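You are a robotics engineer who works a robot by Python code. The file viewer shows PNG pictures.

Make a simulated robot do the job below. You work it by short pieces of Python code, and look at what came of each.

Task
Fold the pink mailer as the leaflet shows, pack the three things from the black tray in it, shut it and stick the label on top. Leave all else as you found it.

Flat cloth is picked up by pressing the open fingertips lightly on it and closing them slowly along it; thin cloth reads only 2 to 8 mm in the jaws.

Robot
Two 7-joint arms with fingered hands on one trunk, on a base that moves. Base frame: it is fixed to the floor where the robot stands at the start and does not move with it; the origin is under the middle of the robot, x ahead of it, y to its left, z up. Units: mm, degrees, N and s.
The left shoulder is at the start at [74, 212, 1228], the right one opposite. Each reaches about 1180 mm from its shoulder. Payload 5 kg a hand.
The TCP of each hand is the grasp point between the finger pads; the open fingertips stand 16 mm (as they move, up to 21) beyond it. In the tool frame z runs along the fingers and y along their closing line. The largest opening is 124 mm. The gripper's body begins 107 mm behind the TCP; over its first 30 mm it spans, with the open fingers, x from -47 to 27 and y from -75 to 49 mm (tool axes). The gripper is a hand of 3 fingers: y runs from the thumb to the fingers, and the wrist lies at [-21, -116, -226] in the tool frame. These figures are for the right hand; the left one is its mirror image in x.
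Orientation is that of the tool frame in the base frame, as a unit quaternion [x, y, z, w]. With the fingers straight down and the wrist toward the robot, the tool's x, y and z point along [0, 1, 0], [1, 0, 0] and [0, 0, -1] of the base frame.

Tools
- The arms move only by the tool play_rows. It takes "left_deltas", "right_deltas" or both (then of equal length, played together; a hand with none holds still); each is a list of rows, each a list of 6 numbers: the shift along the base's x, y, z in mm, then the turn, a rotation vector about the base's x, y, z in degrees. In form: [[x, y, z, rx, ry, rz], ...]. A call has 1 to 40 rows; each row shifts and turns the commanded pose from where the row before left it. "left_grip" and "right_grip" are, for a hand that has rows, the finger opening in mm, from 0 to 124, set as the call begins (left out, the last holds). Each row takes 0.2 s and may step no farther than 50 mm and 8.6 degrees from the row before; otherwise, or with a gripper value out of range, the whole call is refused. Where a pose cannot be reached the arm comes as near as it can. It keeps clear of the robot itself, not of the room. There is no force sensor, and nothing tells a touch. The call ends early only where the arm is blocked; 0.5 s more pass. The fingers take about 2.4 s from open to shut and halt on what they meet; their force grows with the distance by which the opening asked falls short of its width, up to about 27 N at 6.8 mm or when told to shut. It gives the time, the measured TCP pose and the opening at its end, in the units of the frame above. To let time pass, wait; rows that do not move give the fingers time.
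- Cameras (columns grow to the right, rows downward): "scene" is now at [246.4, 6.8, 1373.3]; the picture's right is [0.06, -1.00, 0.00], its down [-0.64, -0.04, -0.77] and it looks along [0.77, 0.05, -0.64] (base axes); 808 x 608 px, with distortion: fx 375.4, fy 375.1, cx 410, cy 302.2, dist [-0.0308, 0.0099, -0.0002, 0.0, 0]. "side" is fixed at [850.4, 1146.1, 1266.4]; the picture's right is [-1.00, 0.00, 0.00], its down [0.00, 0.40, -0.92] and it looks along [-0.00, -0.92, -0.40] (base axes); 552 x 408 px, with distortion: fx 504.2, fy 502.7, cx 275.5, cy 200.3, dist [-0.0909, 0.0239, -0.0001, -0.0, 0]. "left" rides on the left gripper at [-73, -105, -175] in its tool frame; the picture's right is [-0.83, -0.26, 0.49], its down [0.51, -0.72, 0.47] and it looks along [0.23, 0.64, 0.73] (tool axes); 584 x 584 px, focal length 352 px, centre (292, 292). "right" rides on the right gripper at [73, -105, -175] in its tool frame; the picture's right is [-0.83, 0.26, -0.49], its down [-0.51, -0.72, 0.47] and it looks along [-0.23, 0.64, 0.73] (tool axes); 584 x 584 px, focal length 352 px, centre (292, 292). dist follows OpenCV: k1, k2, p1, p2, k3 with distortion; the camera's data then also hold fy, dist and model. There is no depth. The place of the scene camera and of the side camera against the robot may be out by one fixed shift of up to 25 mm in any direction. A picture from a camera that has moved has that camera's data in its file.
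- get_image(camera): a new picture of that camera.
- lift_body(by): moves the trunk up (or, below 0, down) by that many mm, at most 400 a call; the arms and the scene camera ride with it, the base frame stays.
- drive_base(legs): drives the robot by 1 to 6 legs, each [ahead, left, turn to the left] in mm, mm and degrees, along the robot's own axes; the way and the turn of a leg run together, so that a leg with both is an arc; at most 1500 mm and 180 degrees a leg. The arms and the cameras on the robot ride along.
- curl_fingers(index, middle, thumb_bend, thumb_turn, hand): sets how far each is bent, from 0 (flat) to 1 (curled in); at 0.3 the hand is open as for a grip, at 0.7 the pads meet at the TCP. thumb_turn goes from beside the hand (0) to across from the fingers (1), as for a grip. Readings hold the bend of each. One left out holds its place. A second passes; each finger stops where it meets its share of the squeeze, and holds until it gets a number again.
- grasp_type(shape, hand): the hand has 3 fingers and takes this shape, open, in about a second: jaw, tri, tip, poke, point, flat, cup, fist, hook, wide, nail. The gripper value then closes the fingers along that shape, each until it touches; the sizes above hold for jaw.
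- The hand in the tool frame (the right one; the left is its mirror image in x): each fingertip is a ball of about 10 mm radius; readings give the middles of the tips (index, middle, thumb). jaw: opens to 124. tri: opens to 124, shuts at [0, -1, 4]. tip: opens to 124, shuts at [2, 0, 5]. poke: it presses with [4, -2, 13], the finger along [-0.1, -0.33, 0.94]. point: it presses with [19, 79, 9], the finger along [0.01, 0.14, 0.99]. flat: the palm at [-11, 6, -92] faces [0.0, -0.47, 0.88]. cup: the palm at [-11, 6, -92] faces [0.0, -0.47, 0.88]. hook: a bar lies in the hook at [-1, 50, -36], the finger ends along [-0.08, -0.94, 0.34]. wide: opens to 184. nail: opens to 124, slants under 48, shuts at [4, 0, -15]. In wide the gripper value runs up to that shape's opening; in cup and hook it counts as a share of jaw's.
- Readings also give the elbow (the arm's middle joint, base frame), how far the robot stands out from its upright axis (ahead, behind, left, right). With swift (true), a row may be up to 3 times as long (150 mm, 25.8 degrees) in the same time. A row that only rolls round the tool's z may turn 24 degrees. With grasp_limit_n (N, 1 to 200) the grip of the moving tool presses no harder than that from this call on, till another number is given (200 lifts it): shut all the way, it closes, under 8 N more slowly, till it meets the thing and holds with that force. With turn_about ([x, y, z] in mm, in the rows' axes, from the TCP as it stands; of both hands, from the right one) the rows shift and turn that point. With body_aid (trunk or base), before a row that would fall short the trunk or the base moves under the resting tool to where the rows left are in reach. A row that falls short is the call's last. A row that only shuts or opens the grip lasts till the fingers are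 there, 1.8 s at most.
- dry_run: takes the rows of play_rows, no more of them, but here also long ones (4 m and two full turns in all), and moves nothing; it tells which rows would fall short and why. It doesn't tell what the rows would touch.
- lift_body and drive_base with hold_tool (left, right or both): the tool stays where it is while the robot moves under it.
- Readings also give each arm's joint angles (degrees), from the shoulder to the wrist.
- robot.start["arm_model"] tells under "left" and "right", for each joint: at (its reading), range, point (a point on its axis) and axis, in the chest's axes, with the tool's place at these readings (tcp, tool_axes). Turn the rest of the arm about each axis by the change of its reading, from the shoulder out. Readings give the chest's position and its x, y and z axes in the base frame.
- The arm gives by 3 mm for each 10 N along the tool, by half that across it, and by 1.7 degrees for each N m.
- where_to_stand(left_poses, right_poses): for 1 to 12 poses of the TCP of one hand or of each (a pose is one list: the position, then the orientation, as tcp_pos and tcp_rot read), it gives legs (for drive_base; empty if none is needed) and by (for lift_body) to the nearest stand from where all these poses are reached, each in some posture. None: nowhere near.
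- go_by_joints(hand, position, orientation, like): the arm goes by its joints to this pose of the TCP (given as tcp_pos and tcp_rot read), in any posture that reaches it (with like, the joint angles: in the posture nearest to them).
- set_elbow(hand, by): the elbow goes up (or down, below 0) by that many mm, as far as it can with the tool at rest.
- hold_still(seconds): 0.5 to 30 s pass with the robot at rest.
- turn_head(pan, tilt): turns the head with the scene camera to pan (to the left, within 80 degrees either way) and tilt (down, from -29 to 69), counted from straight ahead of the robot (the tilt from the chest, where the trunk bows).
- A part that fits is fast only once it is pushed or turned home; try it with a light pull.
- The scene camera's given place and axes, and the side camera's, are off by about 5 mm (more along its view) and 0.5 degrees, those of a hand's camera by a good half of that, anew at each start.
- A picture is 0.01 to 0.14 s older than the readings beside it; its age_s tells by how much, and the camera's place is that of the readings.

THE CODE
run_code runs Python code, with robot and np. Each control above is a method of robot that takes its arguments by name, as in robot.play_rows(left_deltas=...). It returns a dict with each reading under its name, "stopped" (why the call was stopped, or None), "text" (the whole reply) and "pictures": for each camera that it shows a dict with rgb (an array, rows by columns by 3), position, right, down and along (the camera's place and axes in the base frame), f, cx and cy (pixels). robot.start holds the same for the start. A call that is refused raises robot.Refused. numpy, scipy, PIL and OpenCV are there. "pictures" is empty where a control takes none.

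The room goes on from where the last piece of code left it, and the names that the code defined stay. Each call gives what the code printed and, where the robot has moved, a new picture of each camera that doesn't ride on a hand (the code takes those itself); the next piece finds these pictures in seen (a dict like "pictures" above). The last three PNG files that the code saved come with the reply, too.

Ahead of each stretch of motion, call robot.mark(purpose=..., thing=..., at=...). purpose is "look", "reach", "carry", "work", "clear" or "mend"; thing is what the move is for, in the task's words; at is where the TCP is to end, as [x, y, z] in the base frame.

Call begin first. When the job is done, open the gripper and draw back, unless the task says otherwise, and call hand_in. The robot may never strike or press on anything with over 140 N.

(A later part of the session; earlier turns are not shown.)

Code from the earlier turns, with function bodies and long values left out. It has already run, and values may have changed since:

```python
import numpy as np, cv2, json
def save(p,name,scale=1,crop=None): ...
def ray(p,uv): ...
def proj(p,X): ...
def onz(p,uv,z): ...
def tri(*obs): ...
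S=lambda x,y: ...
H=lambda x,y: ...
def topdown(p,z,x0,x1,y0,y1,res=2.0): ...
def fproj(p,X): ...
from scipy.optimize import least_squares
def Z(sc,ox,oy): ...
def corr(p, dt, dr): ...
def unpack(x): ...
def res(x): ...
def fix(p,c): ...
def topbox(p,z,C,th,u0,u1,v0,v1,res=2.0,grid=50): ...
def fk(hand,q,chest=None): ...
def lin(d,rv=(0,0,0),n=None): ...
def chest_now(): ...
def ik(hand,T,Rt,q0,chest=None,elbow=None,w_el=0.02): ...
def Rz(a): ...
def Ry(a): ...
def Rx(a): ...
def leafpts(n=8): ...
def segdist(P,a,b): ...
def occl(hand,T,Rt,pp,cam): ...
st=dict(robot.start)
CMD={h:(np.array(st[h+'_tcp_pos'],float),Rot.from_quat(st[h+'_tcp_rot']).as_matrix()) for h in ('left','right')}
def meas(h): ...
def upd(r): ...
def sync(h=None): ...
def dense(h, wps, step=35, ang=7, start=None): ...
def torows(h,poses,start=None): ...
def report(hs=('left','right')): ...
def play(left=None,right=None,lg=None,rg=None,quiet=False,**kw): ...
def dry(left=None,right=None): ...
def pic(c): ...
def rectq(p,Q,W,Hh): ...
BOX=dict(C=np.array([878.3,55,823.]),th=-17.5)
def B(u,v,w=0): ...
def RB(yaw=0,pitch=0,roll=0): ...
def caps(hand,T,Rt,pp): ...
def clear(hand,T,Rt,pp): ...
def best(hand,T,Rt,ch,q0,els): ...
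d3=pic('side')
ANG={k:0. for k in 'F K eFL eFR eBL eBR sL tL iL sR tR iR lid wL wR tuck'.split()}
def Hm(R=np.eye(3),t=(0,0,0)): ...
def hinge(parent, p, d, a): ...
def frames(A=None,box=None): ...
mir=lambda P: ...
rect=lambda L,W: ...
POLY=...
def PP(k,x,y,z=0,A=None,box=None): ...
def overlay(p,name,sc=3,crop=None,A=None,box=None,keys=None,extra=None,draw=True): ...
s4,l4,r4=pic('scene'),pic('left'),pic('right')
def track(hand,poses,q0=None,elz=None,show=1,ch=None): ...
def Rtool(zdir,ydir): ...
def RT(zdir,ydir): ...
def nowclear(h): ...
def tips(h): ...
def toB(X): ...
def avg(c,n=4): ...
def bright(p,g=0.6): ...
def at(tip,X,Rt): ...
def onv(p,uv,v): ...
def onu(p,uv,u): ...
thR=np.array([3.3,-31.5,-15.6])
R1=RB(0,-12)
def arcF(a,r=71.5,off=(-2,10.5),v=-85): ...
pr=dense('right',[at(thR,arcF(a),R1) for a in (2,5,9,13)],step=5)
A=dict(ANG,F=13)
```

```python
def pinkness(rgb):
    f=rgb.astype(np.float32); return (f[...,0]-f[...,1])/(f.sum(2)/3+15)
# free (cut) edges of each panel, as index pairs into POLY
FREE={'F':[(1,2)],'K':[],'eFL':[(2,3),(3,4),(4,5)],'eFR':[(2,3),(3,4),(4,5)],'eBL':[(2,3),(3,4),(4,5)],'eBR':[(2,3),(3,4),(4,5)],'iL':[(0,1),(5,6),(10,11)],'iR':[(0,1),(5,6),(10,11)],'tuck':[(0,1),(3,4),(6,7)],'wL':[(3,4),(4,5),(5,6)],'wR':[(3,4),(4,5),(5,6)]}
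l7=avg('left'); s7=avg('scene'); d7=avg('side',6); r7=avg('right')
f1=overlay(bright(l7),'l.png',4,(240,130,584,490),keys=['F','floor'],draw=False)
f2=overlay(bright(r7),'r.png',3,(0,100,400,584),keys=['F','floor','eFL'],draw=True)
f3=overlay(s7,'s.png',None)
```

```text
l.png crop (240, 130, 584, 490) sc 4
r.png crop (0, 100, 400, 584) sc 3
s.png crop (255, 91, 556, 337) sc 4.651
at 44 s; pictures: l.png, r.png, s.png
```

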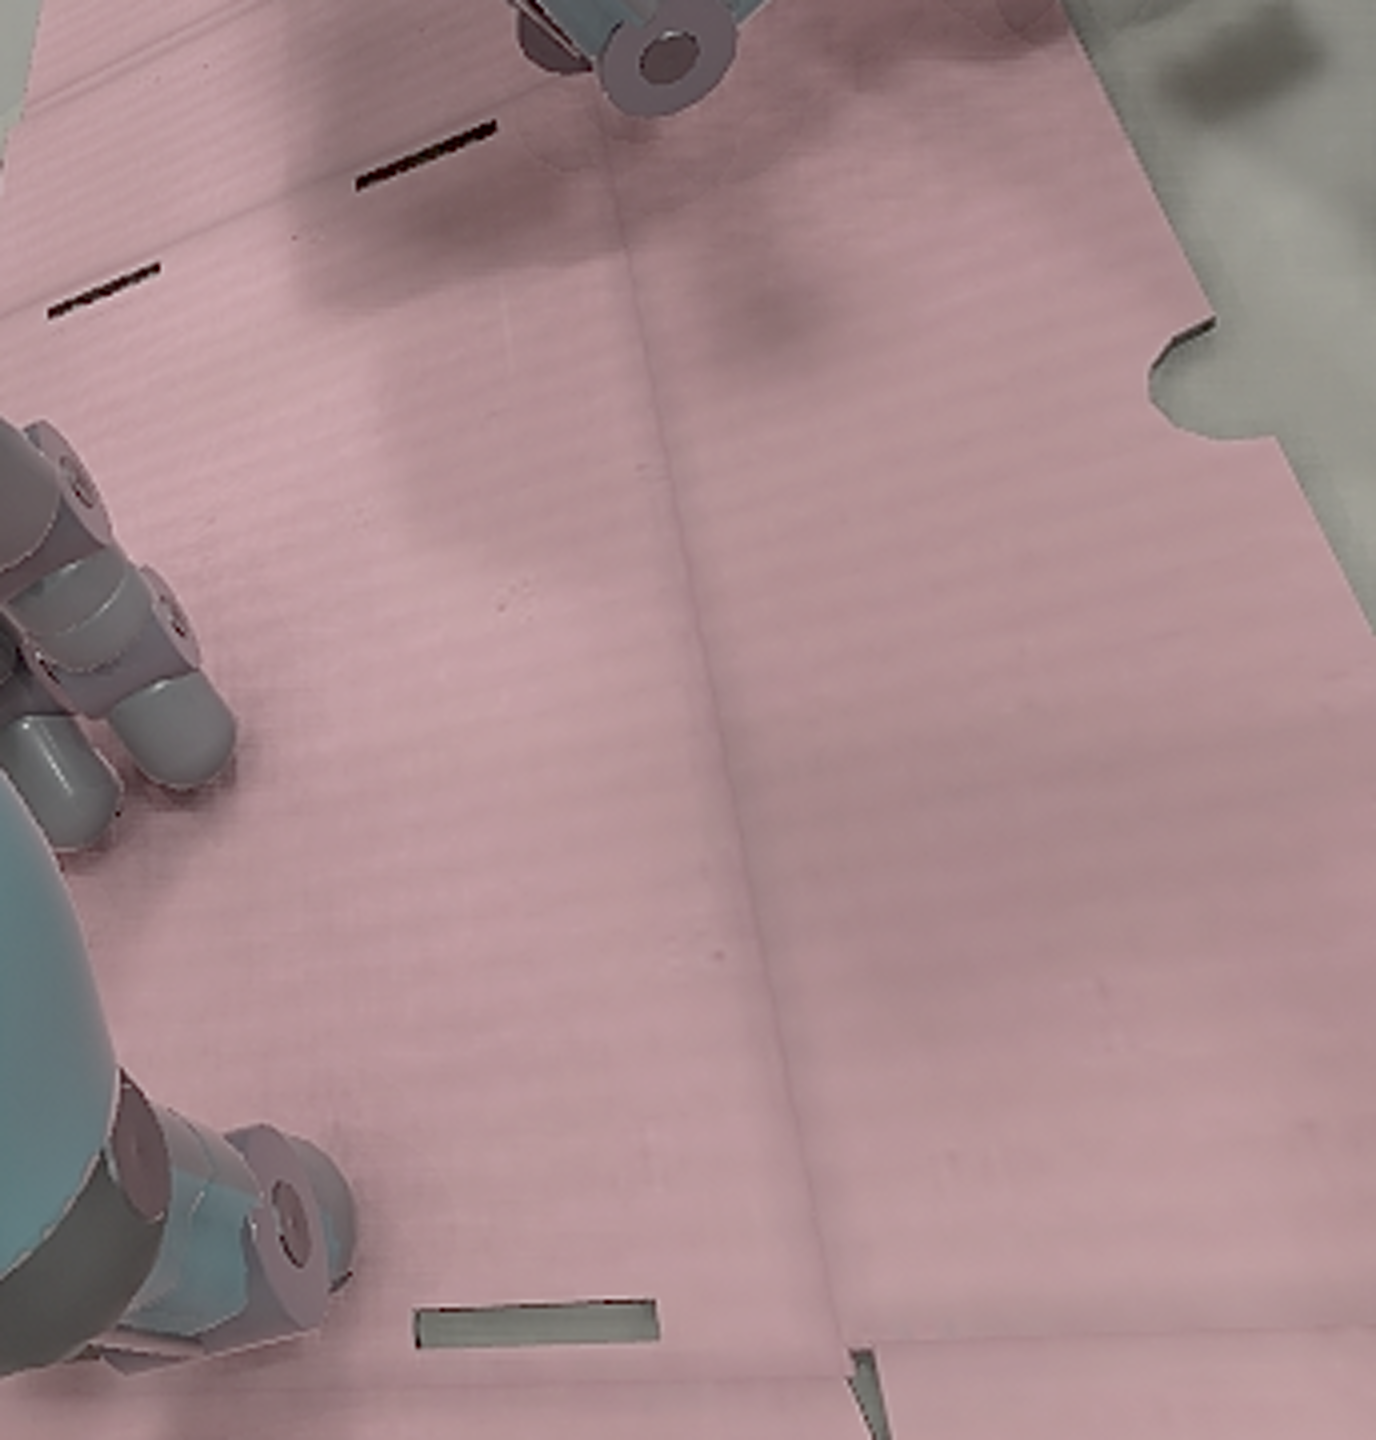

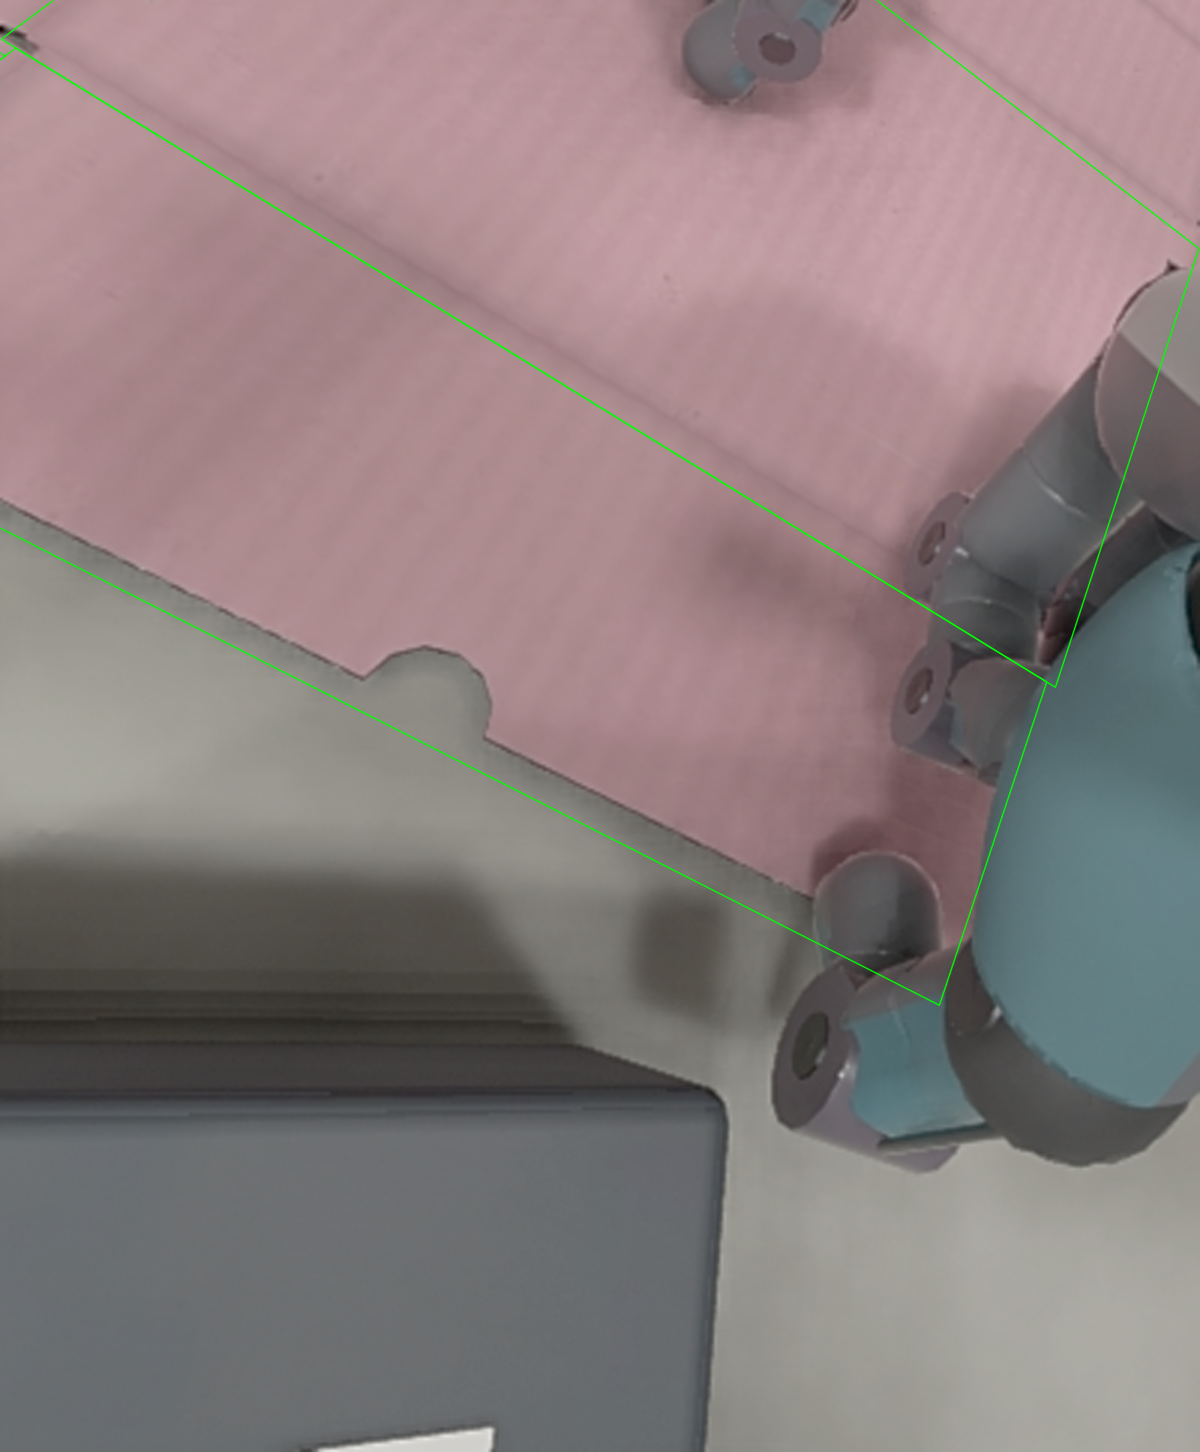

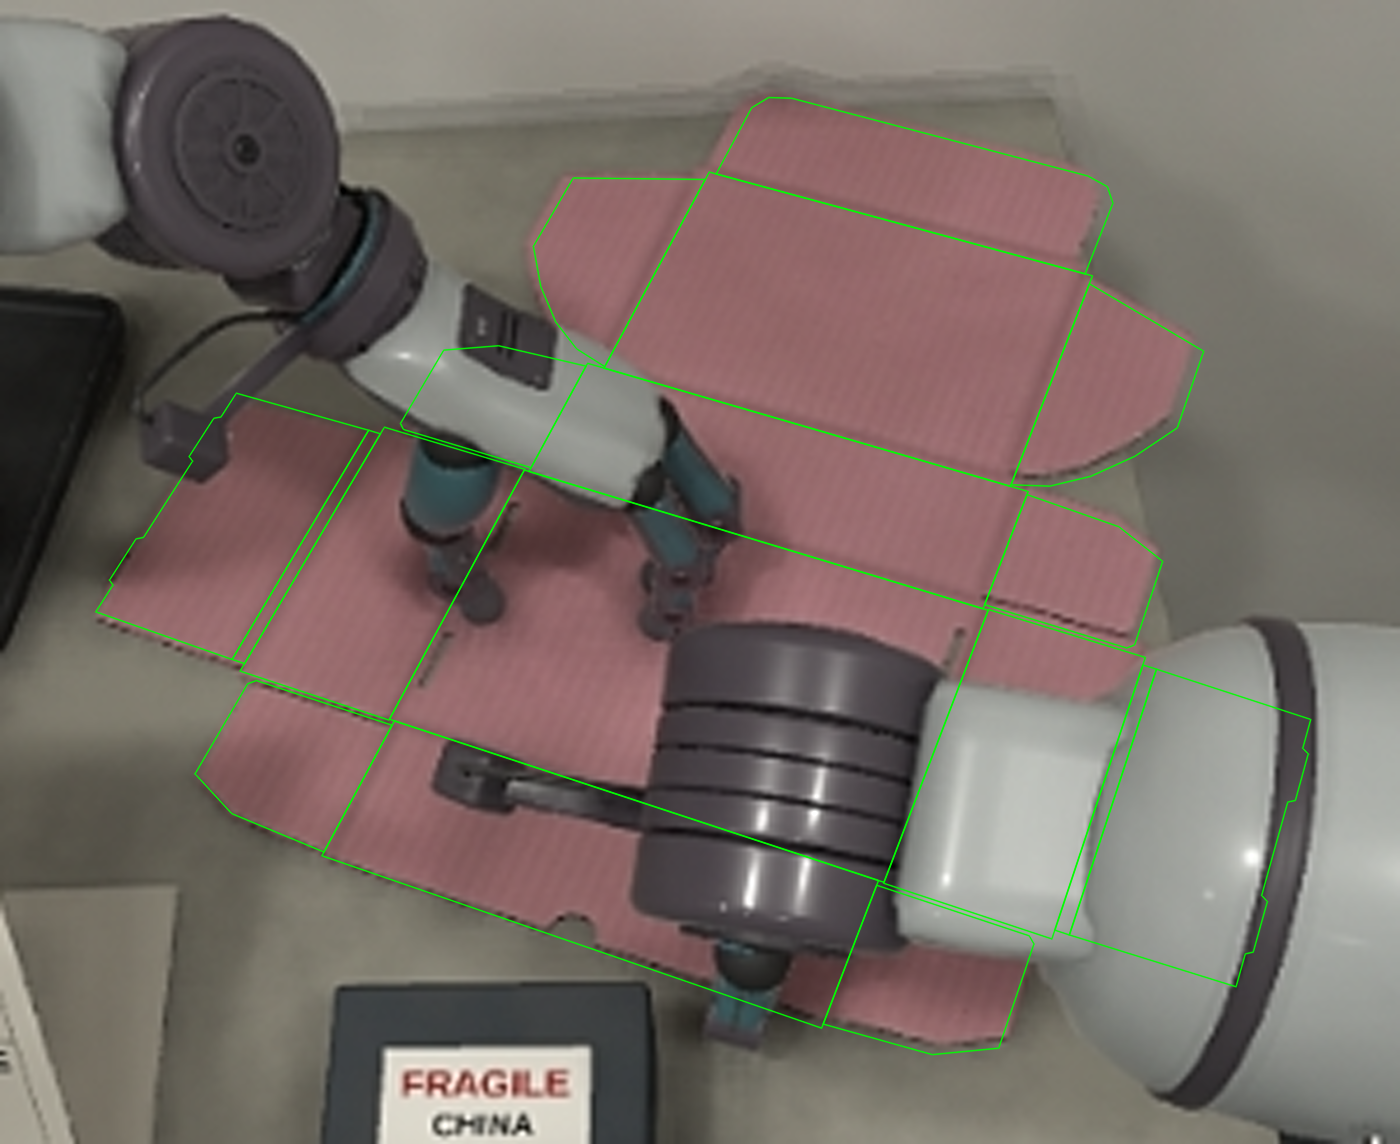

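```python
from scipy.ndimage import map_coordinates, gaussian_filter
OUT={'F':[(1,2)],'eFL':[(2,3),(3,4),(4,5)],'eFR':[(2,3),(3,4),(4,5)],'eBL':[(2,3),(3,4),(4,5)],'eBR':[(2,3),(3,4),(4,5)],'iL':[(0,1),(5,6),(10,11)],'iR':[(0,1),(5,6),(10,11)],'tuck':[(0,1),(3,4),(6,7)],'wL':[(3,4),(4,5),(5,6)],'wR':[(3,4),(4,5),(5,6)]}
def samples(edges,step=8):
    Sx=[]
    for k,es in edges.items():
        for i,j in es:
            a,b=np.array(POLY[k][i],float),np.array(POLY[k][j],float); n=max(int(np.linalg.norm(b-a)/step),1)
            cen=np.mean(POLY[k],0); t=(b-a)/np.linalg.norm(b-a); nn=np.array([t[1],-t[0]])
            if nn@(a-cen)<0: nn=-nn
            for s in (np.arange(n)+.5)/n:
                p=a+(b-a)*s
                if k=='F' and abs(p[1])<14 and p[0]>70: continue
                Sx.append((k,p,t,nn))
    return Sx
def setp(x,free,A0,box0):
    A=dict(A0); box=dict(box0); box['C']=box0['C'].copy()
    for n,v in zip(free,x):
        if n in 'xyz' and len(n)==1: box['C']['xyz'.index(n)]+=v
        elif n=='th': box['th']+=v
        else: A[n]+=v
    return A,box
def w3(f,k,p): return f[k][:3,:2]@p+f[k][:3,3]
def fit(pics,free,edges=OUT,pts=(),lines=(),A0=None,box0=None,rng=(8,5,3),verbose=True):
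    # pts: (pic,panel,(x,y),uv); lines: (pic,panel,(x0,y0),(x1,y1),uv)
    A0=dict(A0 or ANG); box0=box0 or BOX; Sx=samples(edges); x=np.zeros(len(free))
    PK=[gaussian_filter(pinkness(p['rgb']),0.5) for p in pics]
    for R_ in rng:
        A,box=setp(x,free,A0,box0); f=frames(A,box); M=[]
        if Sx:
          P0=np.array([w3(f,k,p) for k,p,t,n in Sx]);P1=np.array([w3(f,k,p+t) for k,p,t,n in Sx]);P2=np.array([w3(f,k,p+n) for k,p,t,n in Sx])
          for pi,(p,pk) in enumerate(zip(pics,PK)):
            u0,u1,u2=fproj(p,P0),fproj(p,P1),fproj(p,P2); hh,ww=pk.shape; idx=[];tg=[];ns=[];wt=[]
            for i in range(len(Sx)):
                if not(8<u0[i,0]<ww-8 and 8<u0[i,1]<hh-8): continue
                t=u1[i]-u0[i]; sc=p['f']/np.linalg.norm(P0[i]-p['position']); t/=np.linalg.norm(t); n=np.array([t[1],-t[0]])
                if n@(u2[i]-u0[i])<0: n=-n
                rr=max(R_*sc,2.5); s=np.arange(-rr-2,rr+2.01,.25); q=u0[i]+s[:,None]*n
                v=map_coordinates(pk,[q[:,1],q[:,0]],order=1); hi=np.median(v[:6]); lo=np.median(v[-6:])
                if hi<0.2 or lo>0.08: continue
                c=np.where(v<(hi+lo)/2)[0][0]
                if c<4: continue
                idx.append(i);tg.append(q[c]-n*.125);ns.append(n);wt.append(1/np.hypot(.5,.7*sc))
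            if idx: M.append((p,np.array(idx),np.array(tg),np.array(ns),np.array(wt)))
        def rs(x):
            A,box=setp(x,free,A0,box0); f=frames(A,box); o=[x*0.01]
            if M:
                P0=np.array([w3(f,k,p) for k,p,t,n in Sx])
                for p,idx,tg,ns,wt in M: o.append(((fproj(p,P0[idx])-tg)*ns).sum(1)*wt)
            for p,k,xy,uv in pts: o.append((fproj(p,w3(f,k,np.array(xy,float)))[0]-uv)*1.5)
            for p,k,a,b,uv in lines:
                ua,ub=fproj(p,[w3(f,k,np.array(a,float)),w3(f,k,np.array(b,float))]); t=(ub-ua)/np.linalg.norm(ub-ua)
                o.append([1.5*(t[0]*(uv[1]-ua[1])-t[1]*(uv[0]-ua[0]))])
            return np.concatenate(o)
        so=least_squares(rs,x,loss='cauchy' if Sx else 'soft_l1'); x=so.x
    A,box=setp(x,free,A0,box0)
    if verbose:
        from collections import Counter
        print('pose',box['C'],round(box['th'],2),{n:round(float(A[n]),1) for n in free if n in A},'rms',round(float(np.sqrt(np.median(so.fun**2))),2),[dict(Counter(Sx[i][0] for i in m[1])) for m in M] if verbose>1 else [len(m[1]) for m in M])
        if not Sx: print(so.fun[len(x):]/1.5)
    return A,box
_=fit([s4,l4,r4],['x','y','th','z','F'])
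A,box=fit([s7,l7,r7,d7],['x','y','th','z','F'],verbose=2)
for p in (s7,l7,r7,d7): _=fit([p],['x','y','th','F'])
```

```text
pose [878.9  54.8 823.8] -17.45 {'F': -4.4} rms 0.64 [193, 122, 110]
pose [880.2  55.3 824.6] -16.4 {'F': -0.6} rms 0.54 [{'F': 22, 'eFL': 14, 'eFR': 12, 'eBR': 12, 'iL': 23, 'tuck': 33, 'wL': 17, 'wR': 17}, {'F': 13, 'eFR': 5, 'eBL': 6, 'eBR': 7, 'iR': 15, 'wL': 7}, {'F': 11, 'eBR': 11, 'tuck': 6, 'wR': 17}, {'F': 26, 'eFL': 14, 'eFR': 7, 'eBL': 11, 'eBR': 9, 'iL': 23, 'iR': 11, 'tuck': 32, 'wL': 15, 'wR': 17}]
pose [881.6  54.6 823. ] -16.27 {'F': -3.1} rms 0.22 [150]
pose [880.8  53.9 823. ] -16.46 {'F': 4.2} rms 0.2 [53]
pose [884.   52.2 823. ] -16.21 {'F': -5.9} rms 0.16 [49]
pose [881.7  52.4 823. ] -16.44 {'F': -2.4} rms 0.63 [167]
at 44 s; pictures: none, as the robot has not moved
```

```python
BOX['C']=np.array([881.3,54.2,823.]); BOX['th']=-16.35
robot.mark(purpose='mend',thing='front wall of the pink mailer',at=[float(x) for x in B(-120,-85,0)])
R1=RB(0,-17)
pl=dense('left',[(CMD['left'][0]-[0,0,3.5],None)],step=1)
pr=dense('right',[at(thR,B(-161,-85,16),R1),at(thR,B(-160,-85,9),R1)+(3,)],step=6,ang=3)
r=play(left=pl,right=pr); print(toB(tips('right'))[2],toB(tips('left')))
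overlay(bright(avg('left')),'a.png',8,(450,40,584,170),extra=tips('right'),keys=['F'])
pr=dense('right',[at(thR,B(-149,-85,9),R1)],step=2.5)
r=play(right=pr); print(toB(tips('right'))[2],st['right_fingertips'])
overlay(bright(avg('left')),'l.png',8,(450,40,584,170),extra=tips('right'),keys=['F'])
```

```text
left tcp [901.6 108.8 838.7] err [ 0.5 -1.9  5.7] [ 0.   0.  -0.1] grip 60.8 elbow [673.6, 529.1, 1273.0] q [86.4, 42.2, -109.7, 93.7, 110.9, -34.8, -54.8]
right tcp [726.1   7.3 810.8] err [-1.3 -0.   2.9] [-0.5 -0.2 -0.2] grip 32.0 elbow [594.8, -433.0, 1067.5] q [51.7, 34.6, -81.9, 120.8, 26.5, -95.5, 97.8]
[-161.4  -85.6   11.7] [[  9.4  17.9  11.1]
 [ 31.5  25.1  12.3]
 [-10.4  97.7  12.1]]
a.png crop (450, 40, 584, 170) sc 8
right tcp [734.6   4.6 808.9] err [-3.4  0.4  1. ] [-0.4 -0.3 -0.1] grip 33.2 elbow [595.4, -435.0, 1068.0] q [52.0, 34.7, -81.4, 120.0, 26.9, -94.9, 97.0]
[-152.5  -85.8   10.5] [[8.1, -13.5, -59.4], [-13.7, -6.0, -57.9], [2.9, -31.7, -16.3]]
l.png crop (450, 40, 584, 170) sc 8
at 47 s; pictures: scene, side, a.png, l.png
```

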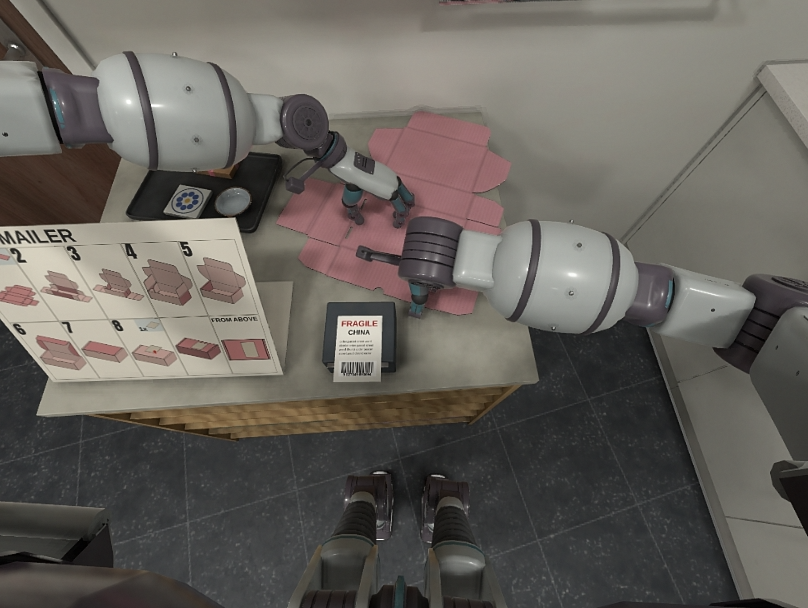

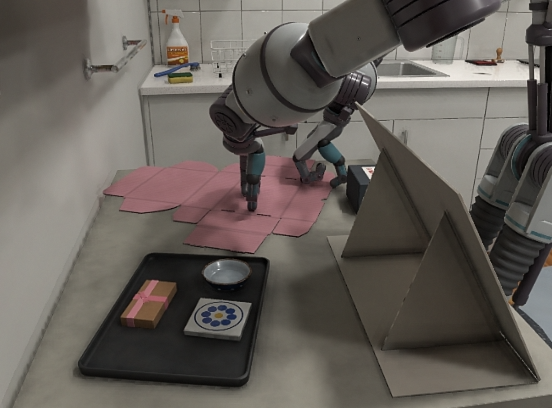

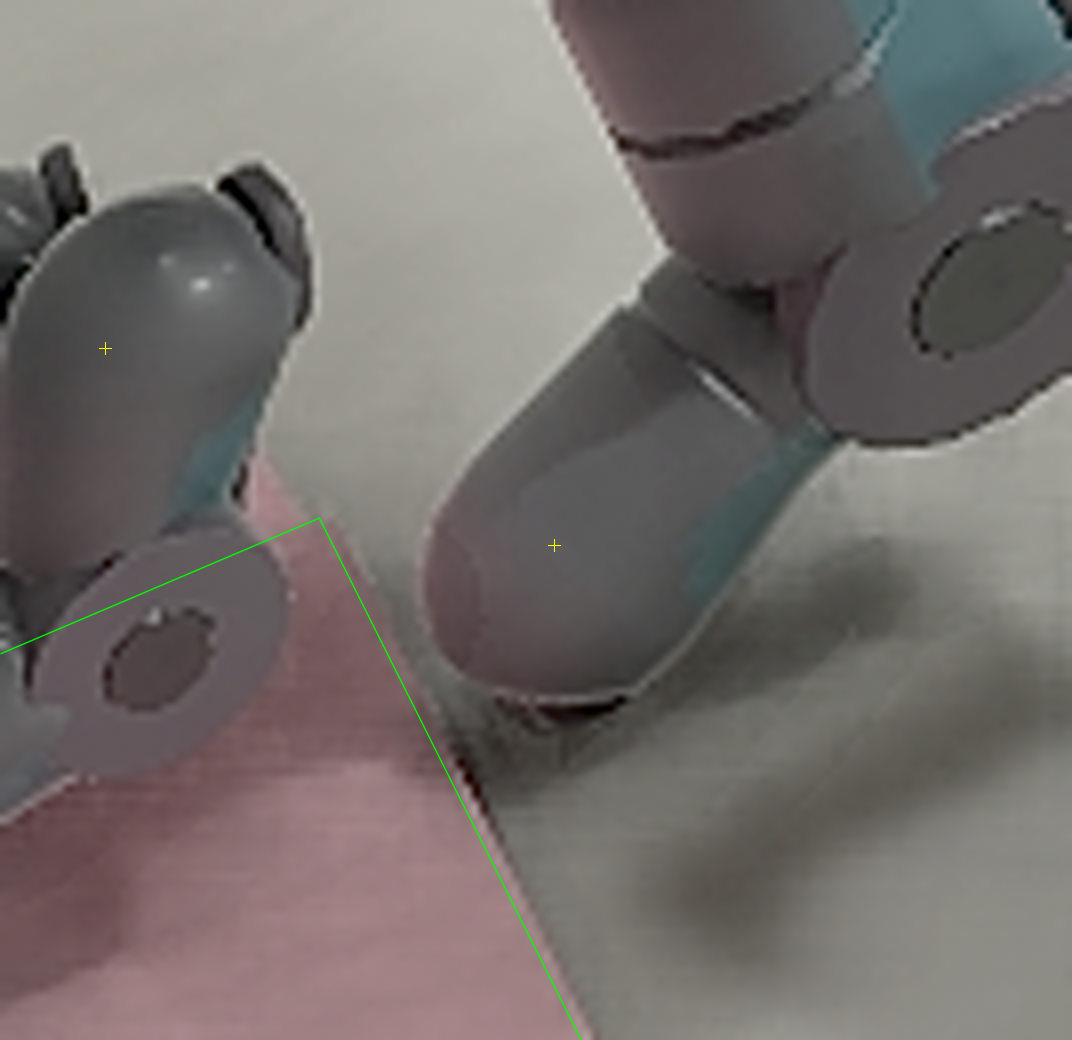

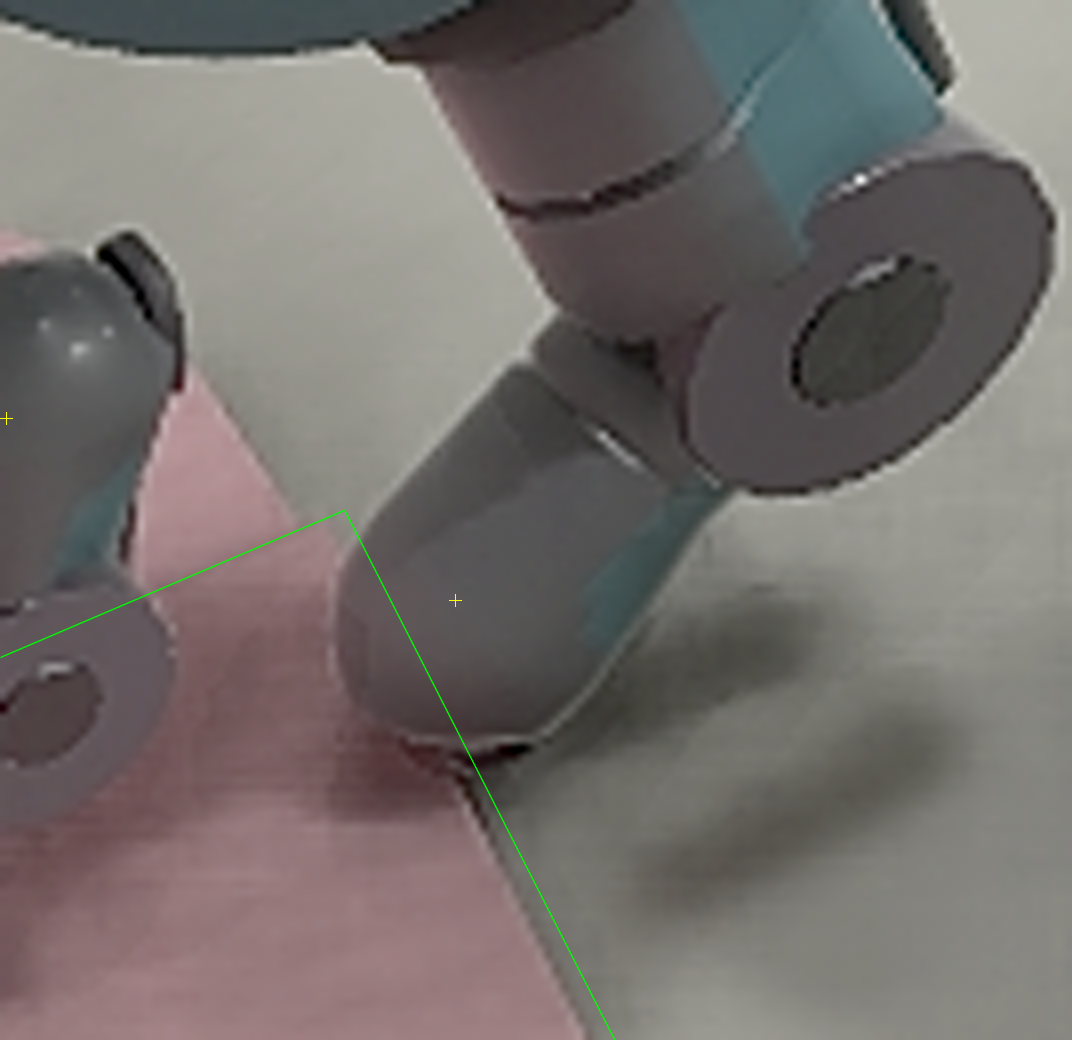

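```python
robot.mark(purpose='work',thing='front wall of the pink mailer',at=[float(x) for x in B(-50,-85,60)])
def arcF(a,r=72,off=(-0.5,11.5),v=-85): return B(-77-r*np.cos(np.radians(a))+off[0],v,-1+r*np.sin(np.radians(a))+off[1])
pr=dense('right',[at(thR,arcF(a),R1) for a in (2,5,9,13,17)],step=5)
r=play(right=pr); print(toB(tips('right'))[2],st['right_fingertips'])
A=dict(ANG,F=17)
overlay(bright(avg('left')),'l.png',2,(0,0,584,584),A=A,keys=['F','eFL','eFR','floor'])
overlay(avg('side'),'d.png',8,(250,140,380,250),A=A,keys=['F','eFL','floor'])
```

```text
right tcp [741.8   3.9 831.2] err [1.3 0.4 0.8] [-0.1  0.  -0.2] grip 32.1 elbow [598.2, -435.0, 1074.2] q [53.0, 34.9, -79.7, 121.4, 29.0, -96.6, 96.3]
[-144.   -83.8   32.3] [[8.1, -13.5, -59.4], [-12.5, -4.1, -57.3], [3.6, -30.3, -15.9]]
l.png crop (0, 0, 584, 584) sc 2
d.png crop (250, 140, 380, 250) sc 8
at 49 s; pictures: scene, side, l.png, d.png
```

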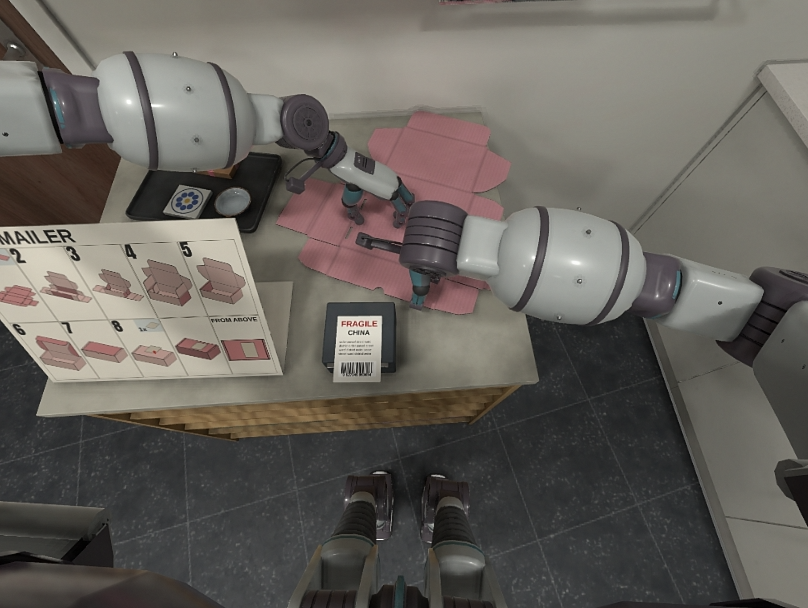

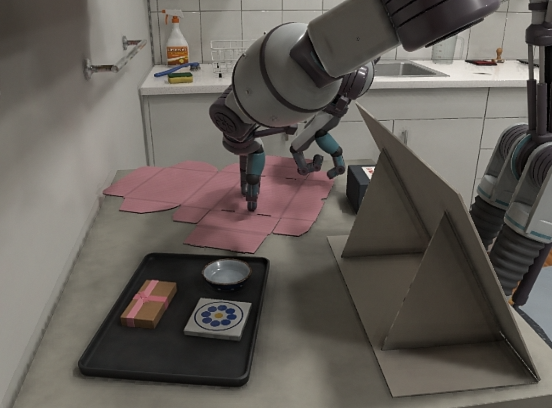

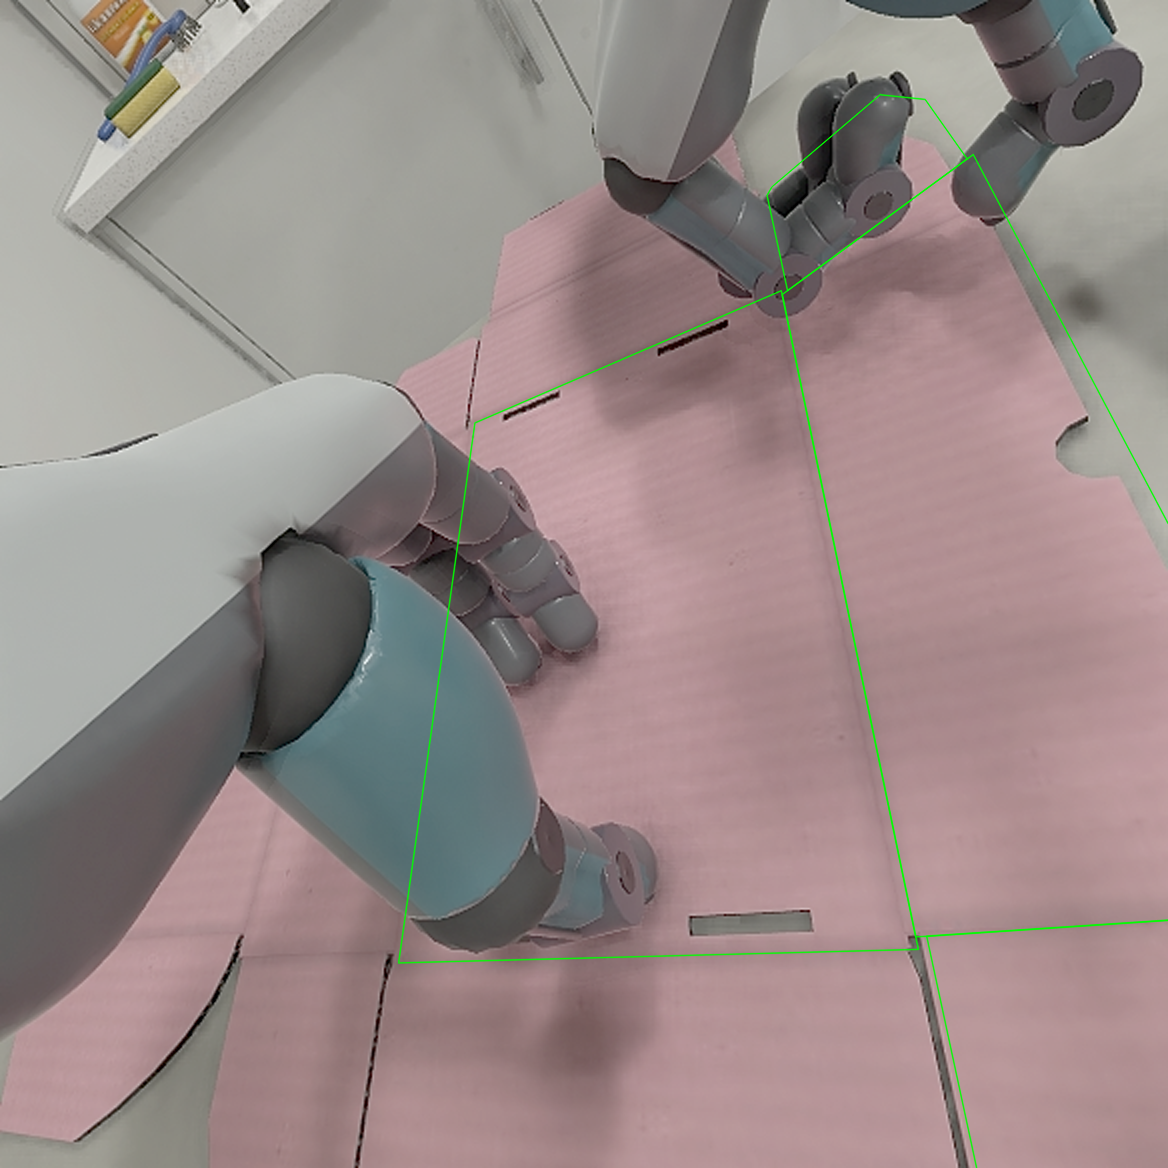

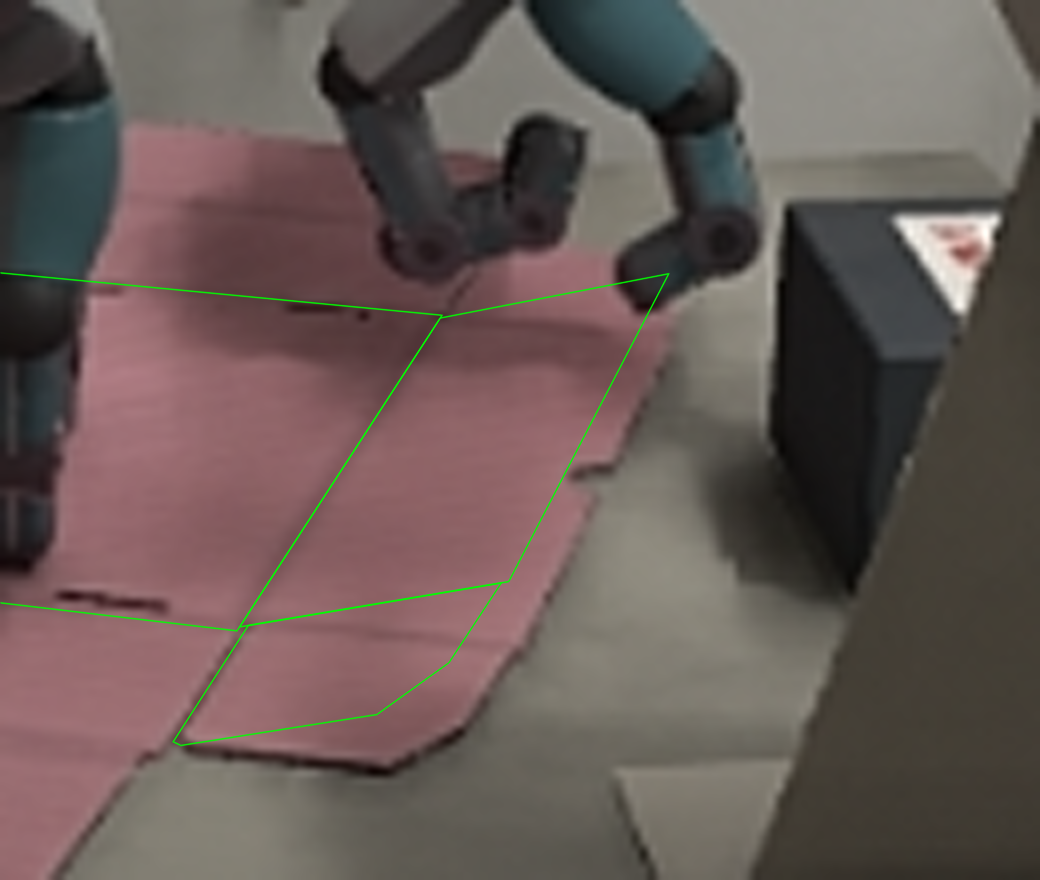

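```python
d8=avg('side',8); l8=avg('left'); s8=avg('scene'); r8=avg('right')
ed={k:v for k,v in OUT.items() if k not in('F','eFL','eFR')}
A,box=fit([s8,l8,r8],['x','y','th'],edges=ed)
B0=dict(C=np.array([878.3,55,823.]),th=-17.5)
_,box0=fit([s4,l4,r4],['x','y','th'],edges=ed,box0=B0)
overlay(d8,'d.png',12,(260,160,350,245),A=ANG,box=box,keys=['F','eFL','floor','sL'])
overlay(d3,'a.png',12,(260,160,350,245),A=ANG,box=box0,keys=['F','eFL','floor','sL'])
overlay(bright(r8),'r.png',5,(0,230,280,470),box=box,keys=['F','floor'])
```

```text
pose [882.6  51.7 823. ] -15.79 {} rms 0.69 [101, 37, 33]
pose [879.9  54.5 823. ] -17.5 {} rms 0.73 [139, 108, 108]
d.png crop (260, 160, 350, 245) sc 12
a.png crop (260, 160, 350, 245) sc 12
r.png crop (0, 230, 280, 470) sc 5
at 49 s; pictures: d.png, a.png, r.png
```

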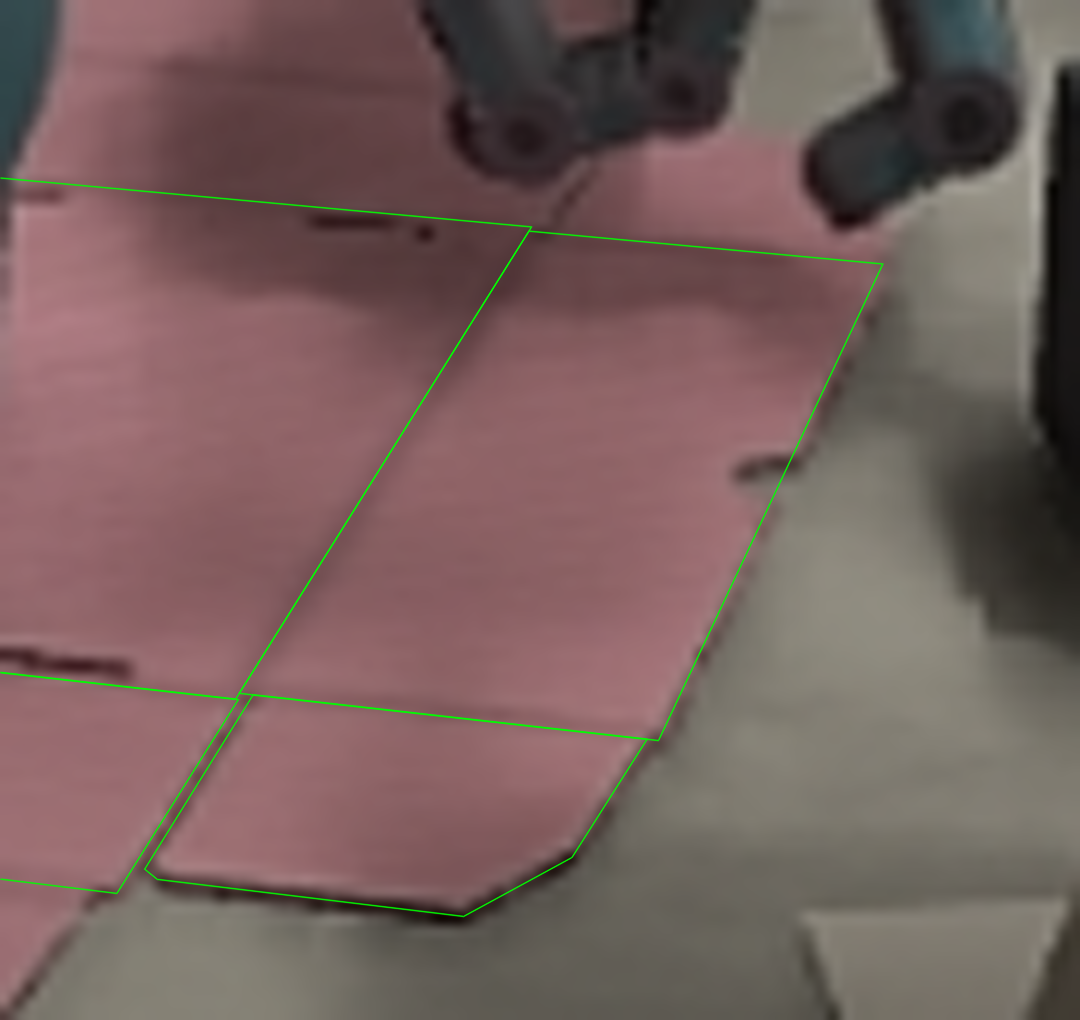

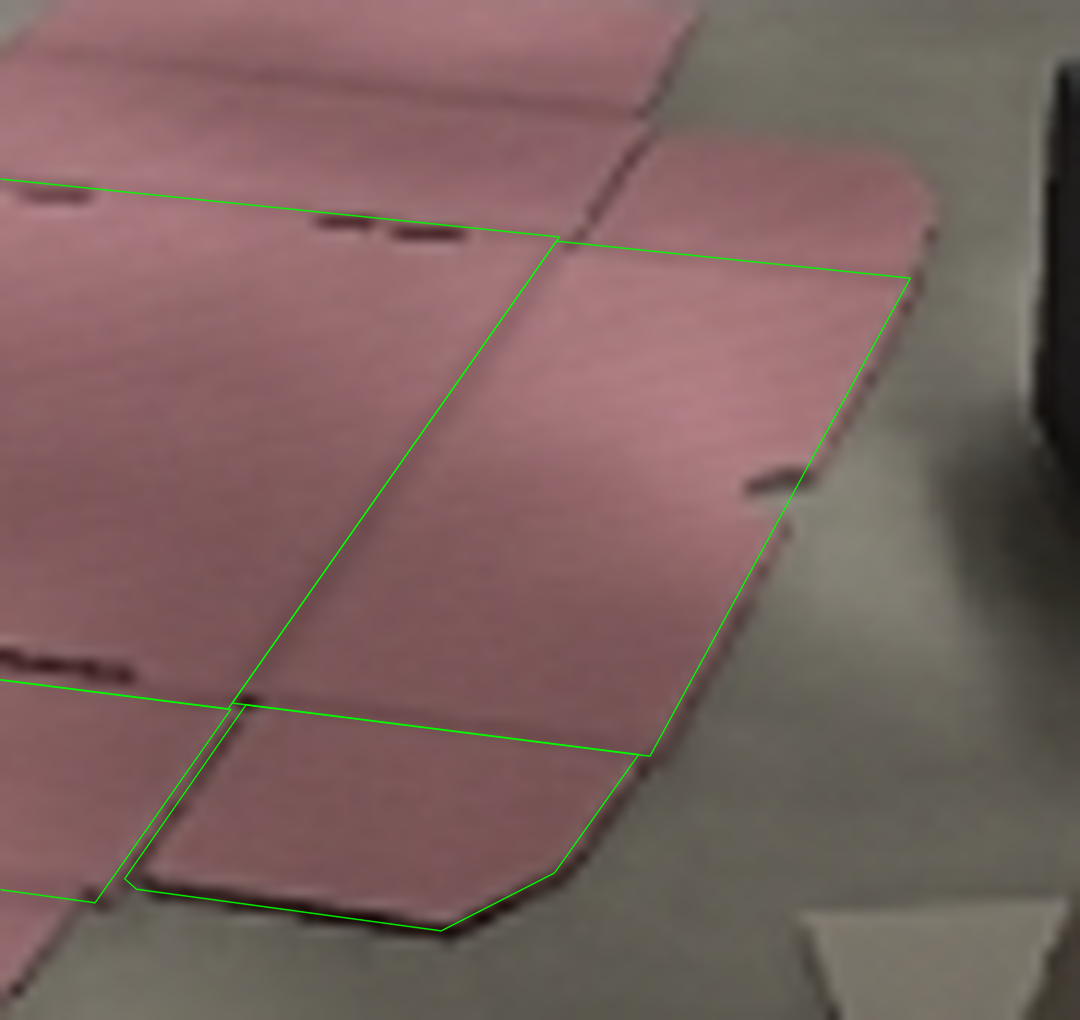

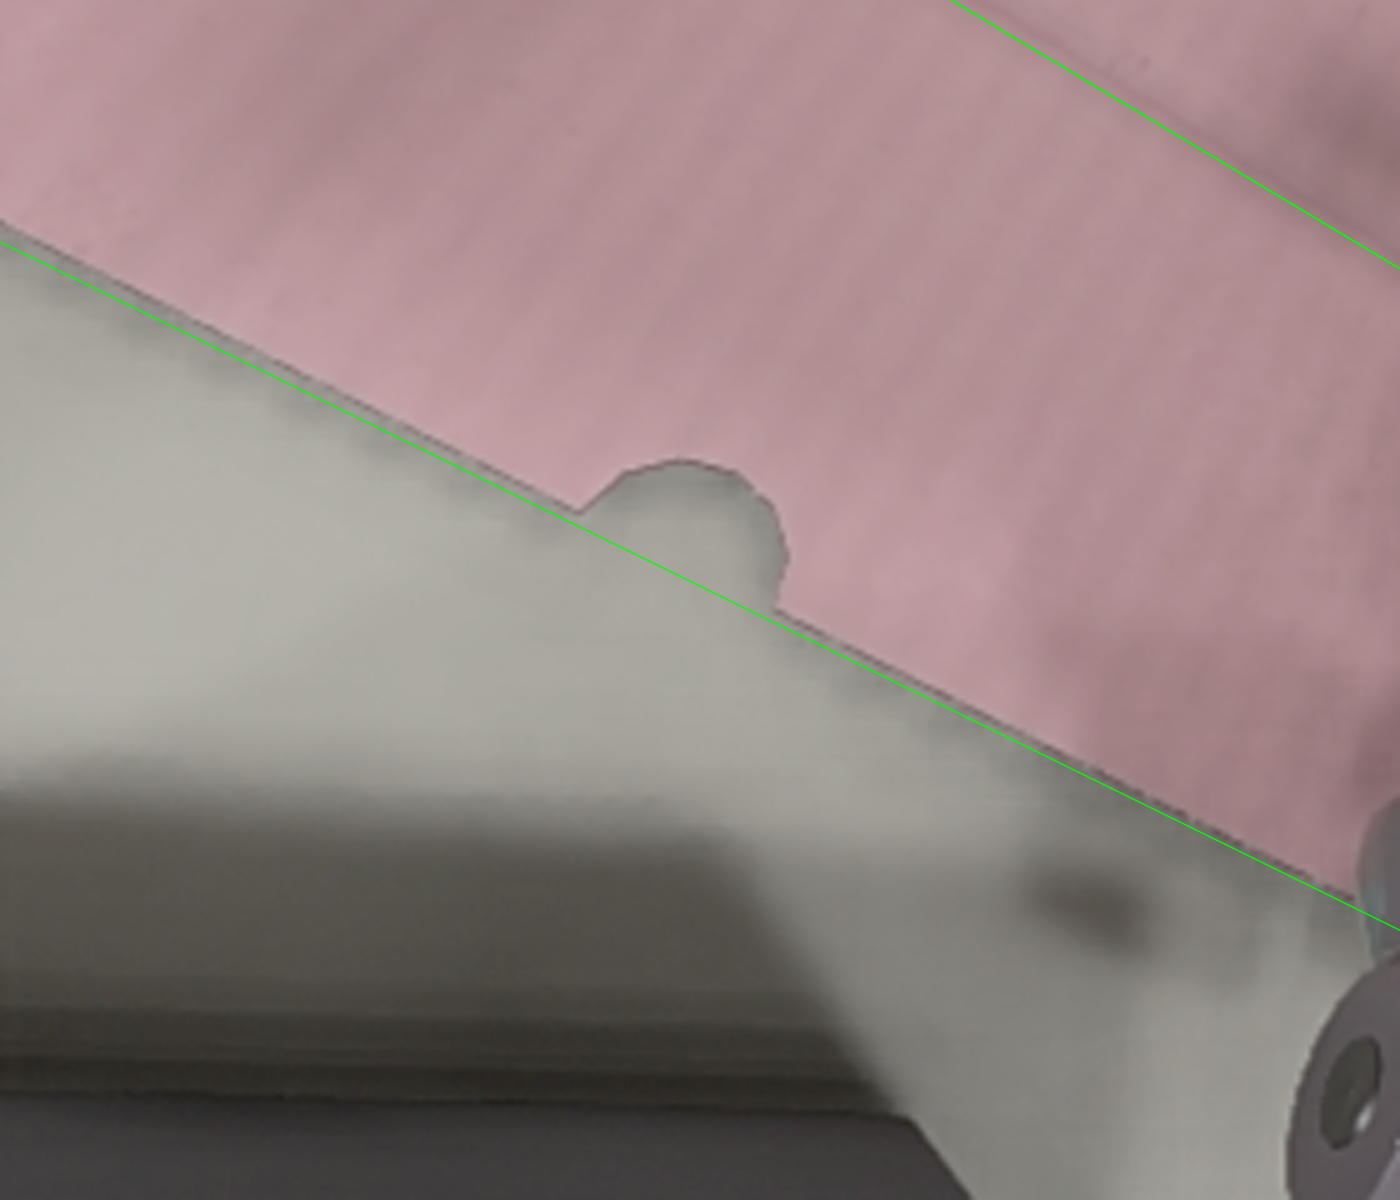

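```python
BOX['C']=np.array([882.0,52.3,823.]); BOX['th']=-15.9
R1=RB(0,-6)
pl0=dense('left',[(CMD['left'][0]+[0,0,3],None)],step=1)
pr0=dense('right',[at(thR,B(-133,-55,22),R1),at(thR,B(-133,-55,9.5),R1)+(4,)],step=12,ang=5)
def carry(pose,box0,box1,n):
    out=[]
    for t in np.linspace(0,1,n+1)[1:]:
        s=t*t*(3-2*t)*.5+t*.5
        Cc=box0['C']+(box1['C']-box0['C'])*s; Rr=Rz((box1['th']-box0['th'])*s)
        out.append((Cc+Rr@(pose[0]-box0['C']),Rr@pose[1]))
    return out
tgt=dict(C=np.array([868,-86,823.]),th=5.)
pl1=carry(pl0[-1],BOX,tgt,18); pr1=carry(pr0[-1],BOX,tgt,18)
_=track('left',pl1,show=6); _=track('right',pr1,show=6)
pl0=pl0+[pl0[-1]]*(len(pr0)-len(pl0))
dry(left=pl0+pl1,right=pr0+pr1)
robot.mark(purpose='work',thing='pink mailer, slid to the table edge',at=[float(x) for x in pr1[-1][0]])
r=play(left=pl0,right=pr0); print(toB(tips('right'))[2])
r=play(left=pl1[:9],right=pr1[:9])
mid=dict(C=(BOX['C']+tgt['C'])/2,th=(BOX['th']+tgt['th'])/2)
s9=pic('scene'); overlay(s9,'s.png',None,box=mid)
```

```text
0 [900. 106. 836.] [  86.   42. -110.   94.  110.  -34.  -53.] 0.0 [ 673.  528. 1273.] {'leaf': (42, 'fore')}
6 [888.  63. 836.] [  88.   39. -113.   98.   97.  -27.  -32.] 0.0 [ 689.  510. 1279.] {'leaf': (37, 'fore')}
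12 [874.   8. 836.] [  87.   36. -112.  102.   72.  -27.    1.] 0.0 [ 703.  485. 1267.] {'leaf': (20, 'fore'), 'disp': (116, 'cam')}
17 [865. -25. 836.] [  84.   34. -110.  103.   59.  -30.   17.] 0.0 [ 708.  470. 1249.] {'leaf': (9, 'fore'), 'disp': (106, 'cam')}
0 [767.  19. 814.] [ 53.  32. -85. 119.  16. -96.  98.] 0.0 [ 609. -416. 1068.] {'disp': (25, 'thumb')}
6 [766. -41. 814.] [ 53.  41. -85. 123.  16. -87.  91.] 0.0 [ 581. -480. 1096.] {'disp': (74, 'cam')}
12 [ 768. -112.  814.] [ 53.  52. -84. 125.  18. -75.  82.] 0.0 [ 540. -546. 1139.] {'disp': (110, 'cam')}
17 [ 770. -153.  814.] [ 53.  58. -84. 125.  20. -67.  75.] 0.0 [ 515. -576. 1166.] {}
every row is in reach
left fingertips at the last pose, as now bent (base frame): [[873.0, -66.0, 831.0], [895.0, -57.0, 831.0], [849.0, 12.0, 833.0]]
right fingertips at the last pose, as now bent (base frame): [[761.0, -146.0, 875.0], [773.0, -166.0, 871.0], [740.0, -153.0, 833.0]]
left tcp [903.3 107.8 838.4] err [ 2.2 -2.9  2.4] [ 0.1 -0.2 -0.3] grip 60.1 elbow [675.2, 528.4, 1276.6] q [86.7, 42.3, -109.8, 94.1, 110.2, -34.5, -54.2]
right tcp [765.5  23.9 814.2] err [-1.2 -0.6  0.5] [-0.3  0.  -0.1] grip 31.7 elbow [613.6, -409.7, 1064.5] q [53.5, 31.3, -85.0, 119.1, 15.8, -97.6, 99.2]
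[-132.7  -55.5   10.1]
left tcp [884.7  42.7 839.4] err [ 1.5 -1.4  3.4] [-0.2 -0.3  0.1] grip 54.0 elbow [704.4, 492.3, 1301.2] q [92.3, 36.6, -119.2, 99.6, 91.2, -22.1, -20.3]
right tcp [767.7 -67.  815.2] err [ 1.1 -1.9  1.5] [-0.3  0.  -0.2] grip 31.6 elbow [574.0, -505.9, 1118.7] q [55.1, 45.1, -86.6, 124.2, 17.3, -83.4, 89.3]
s.png crop (283, 92, 588, 328) sc 4.59
at 53 s; pictures: scene, side, s.png
```

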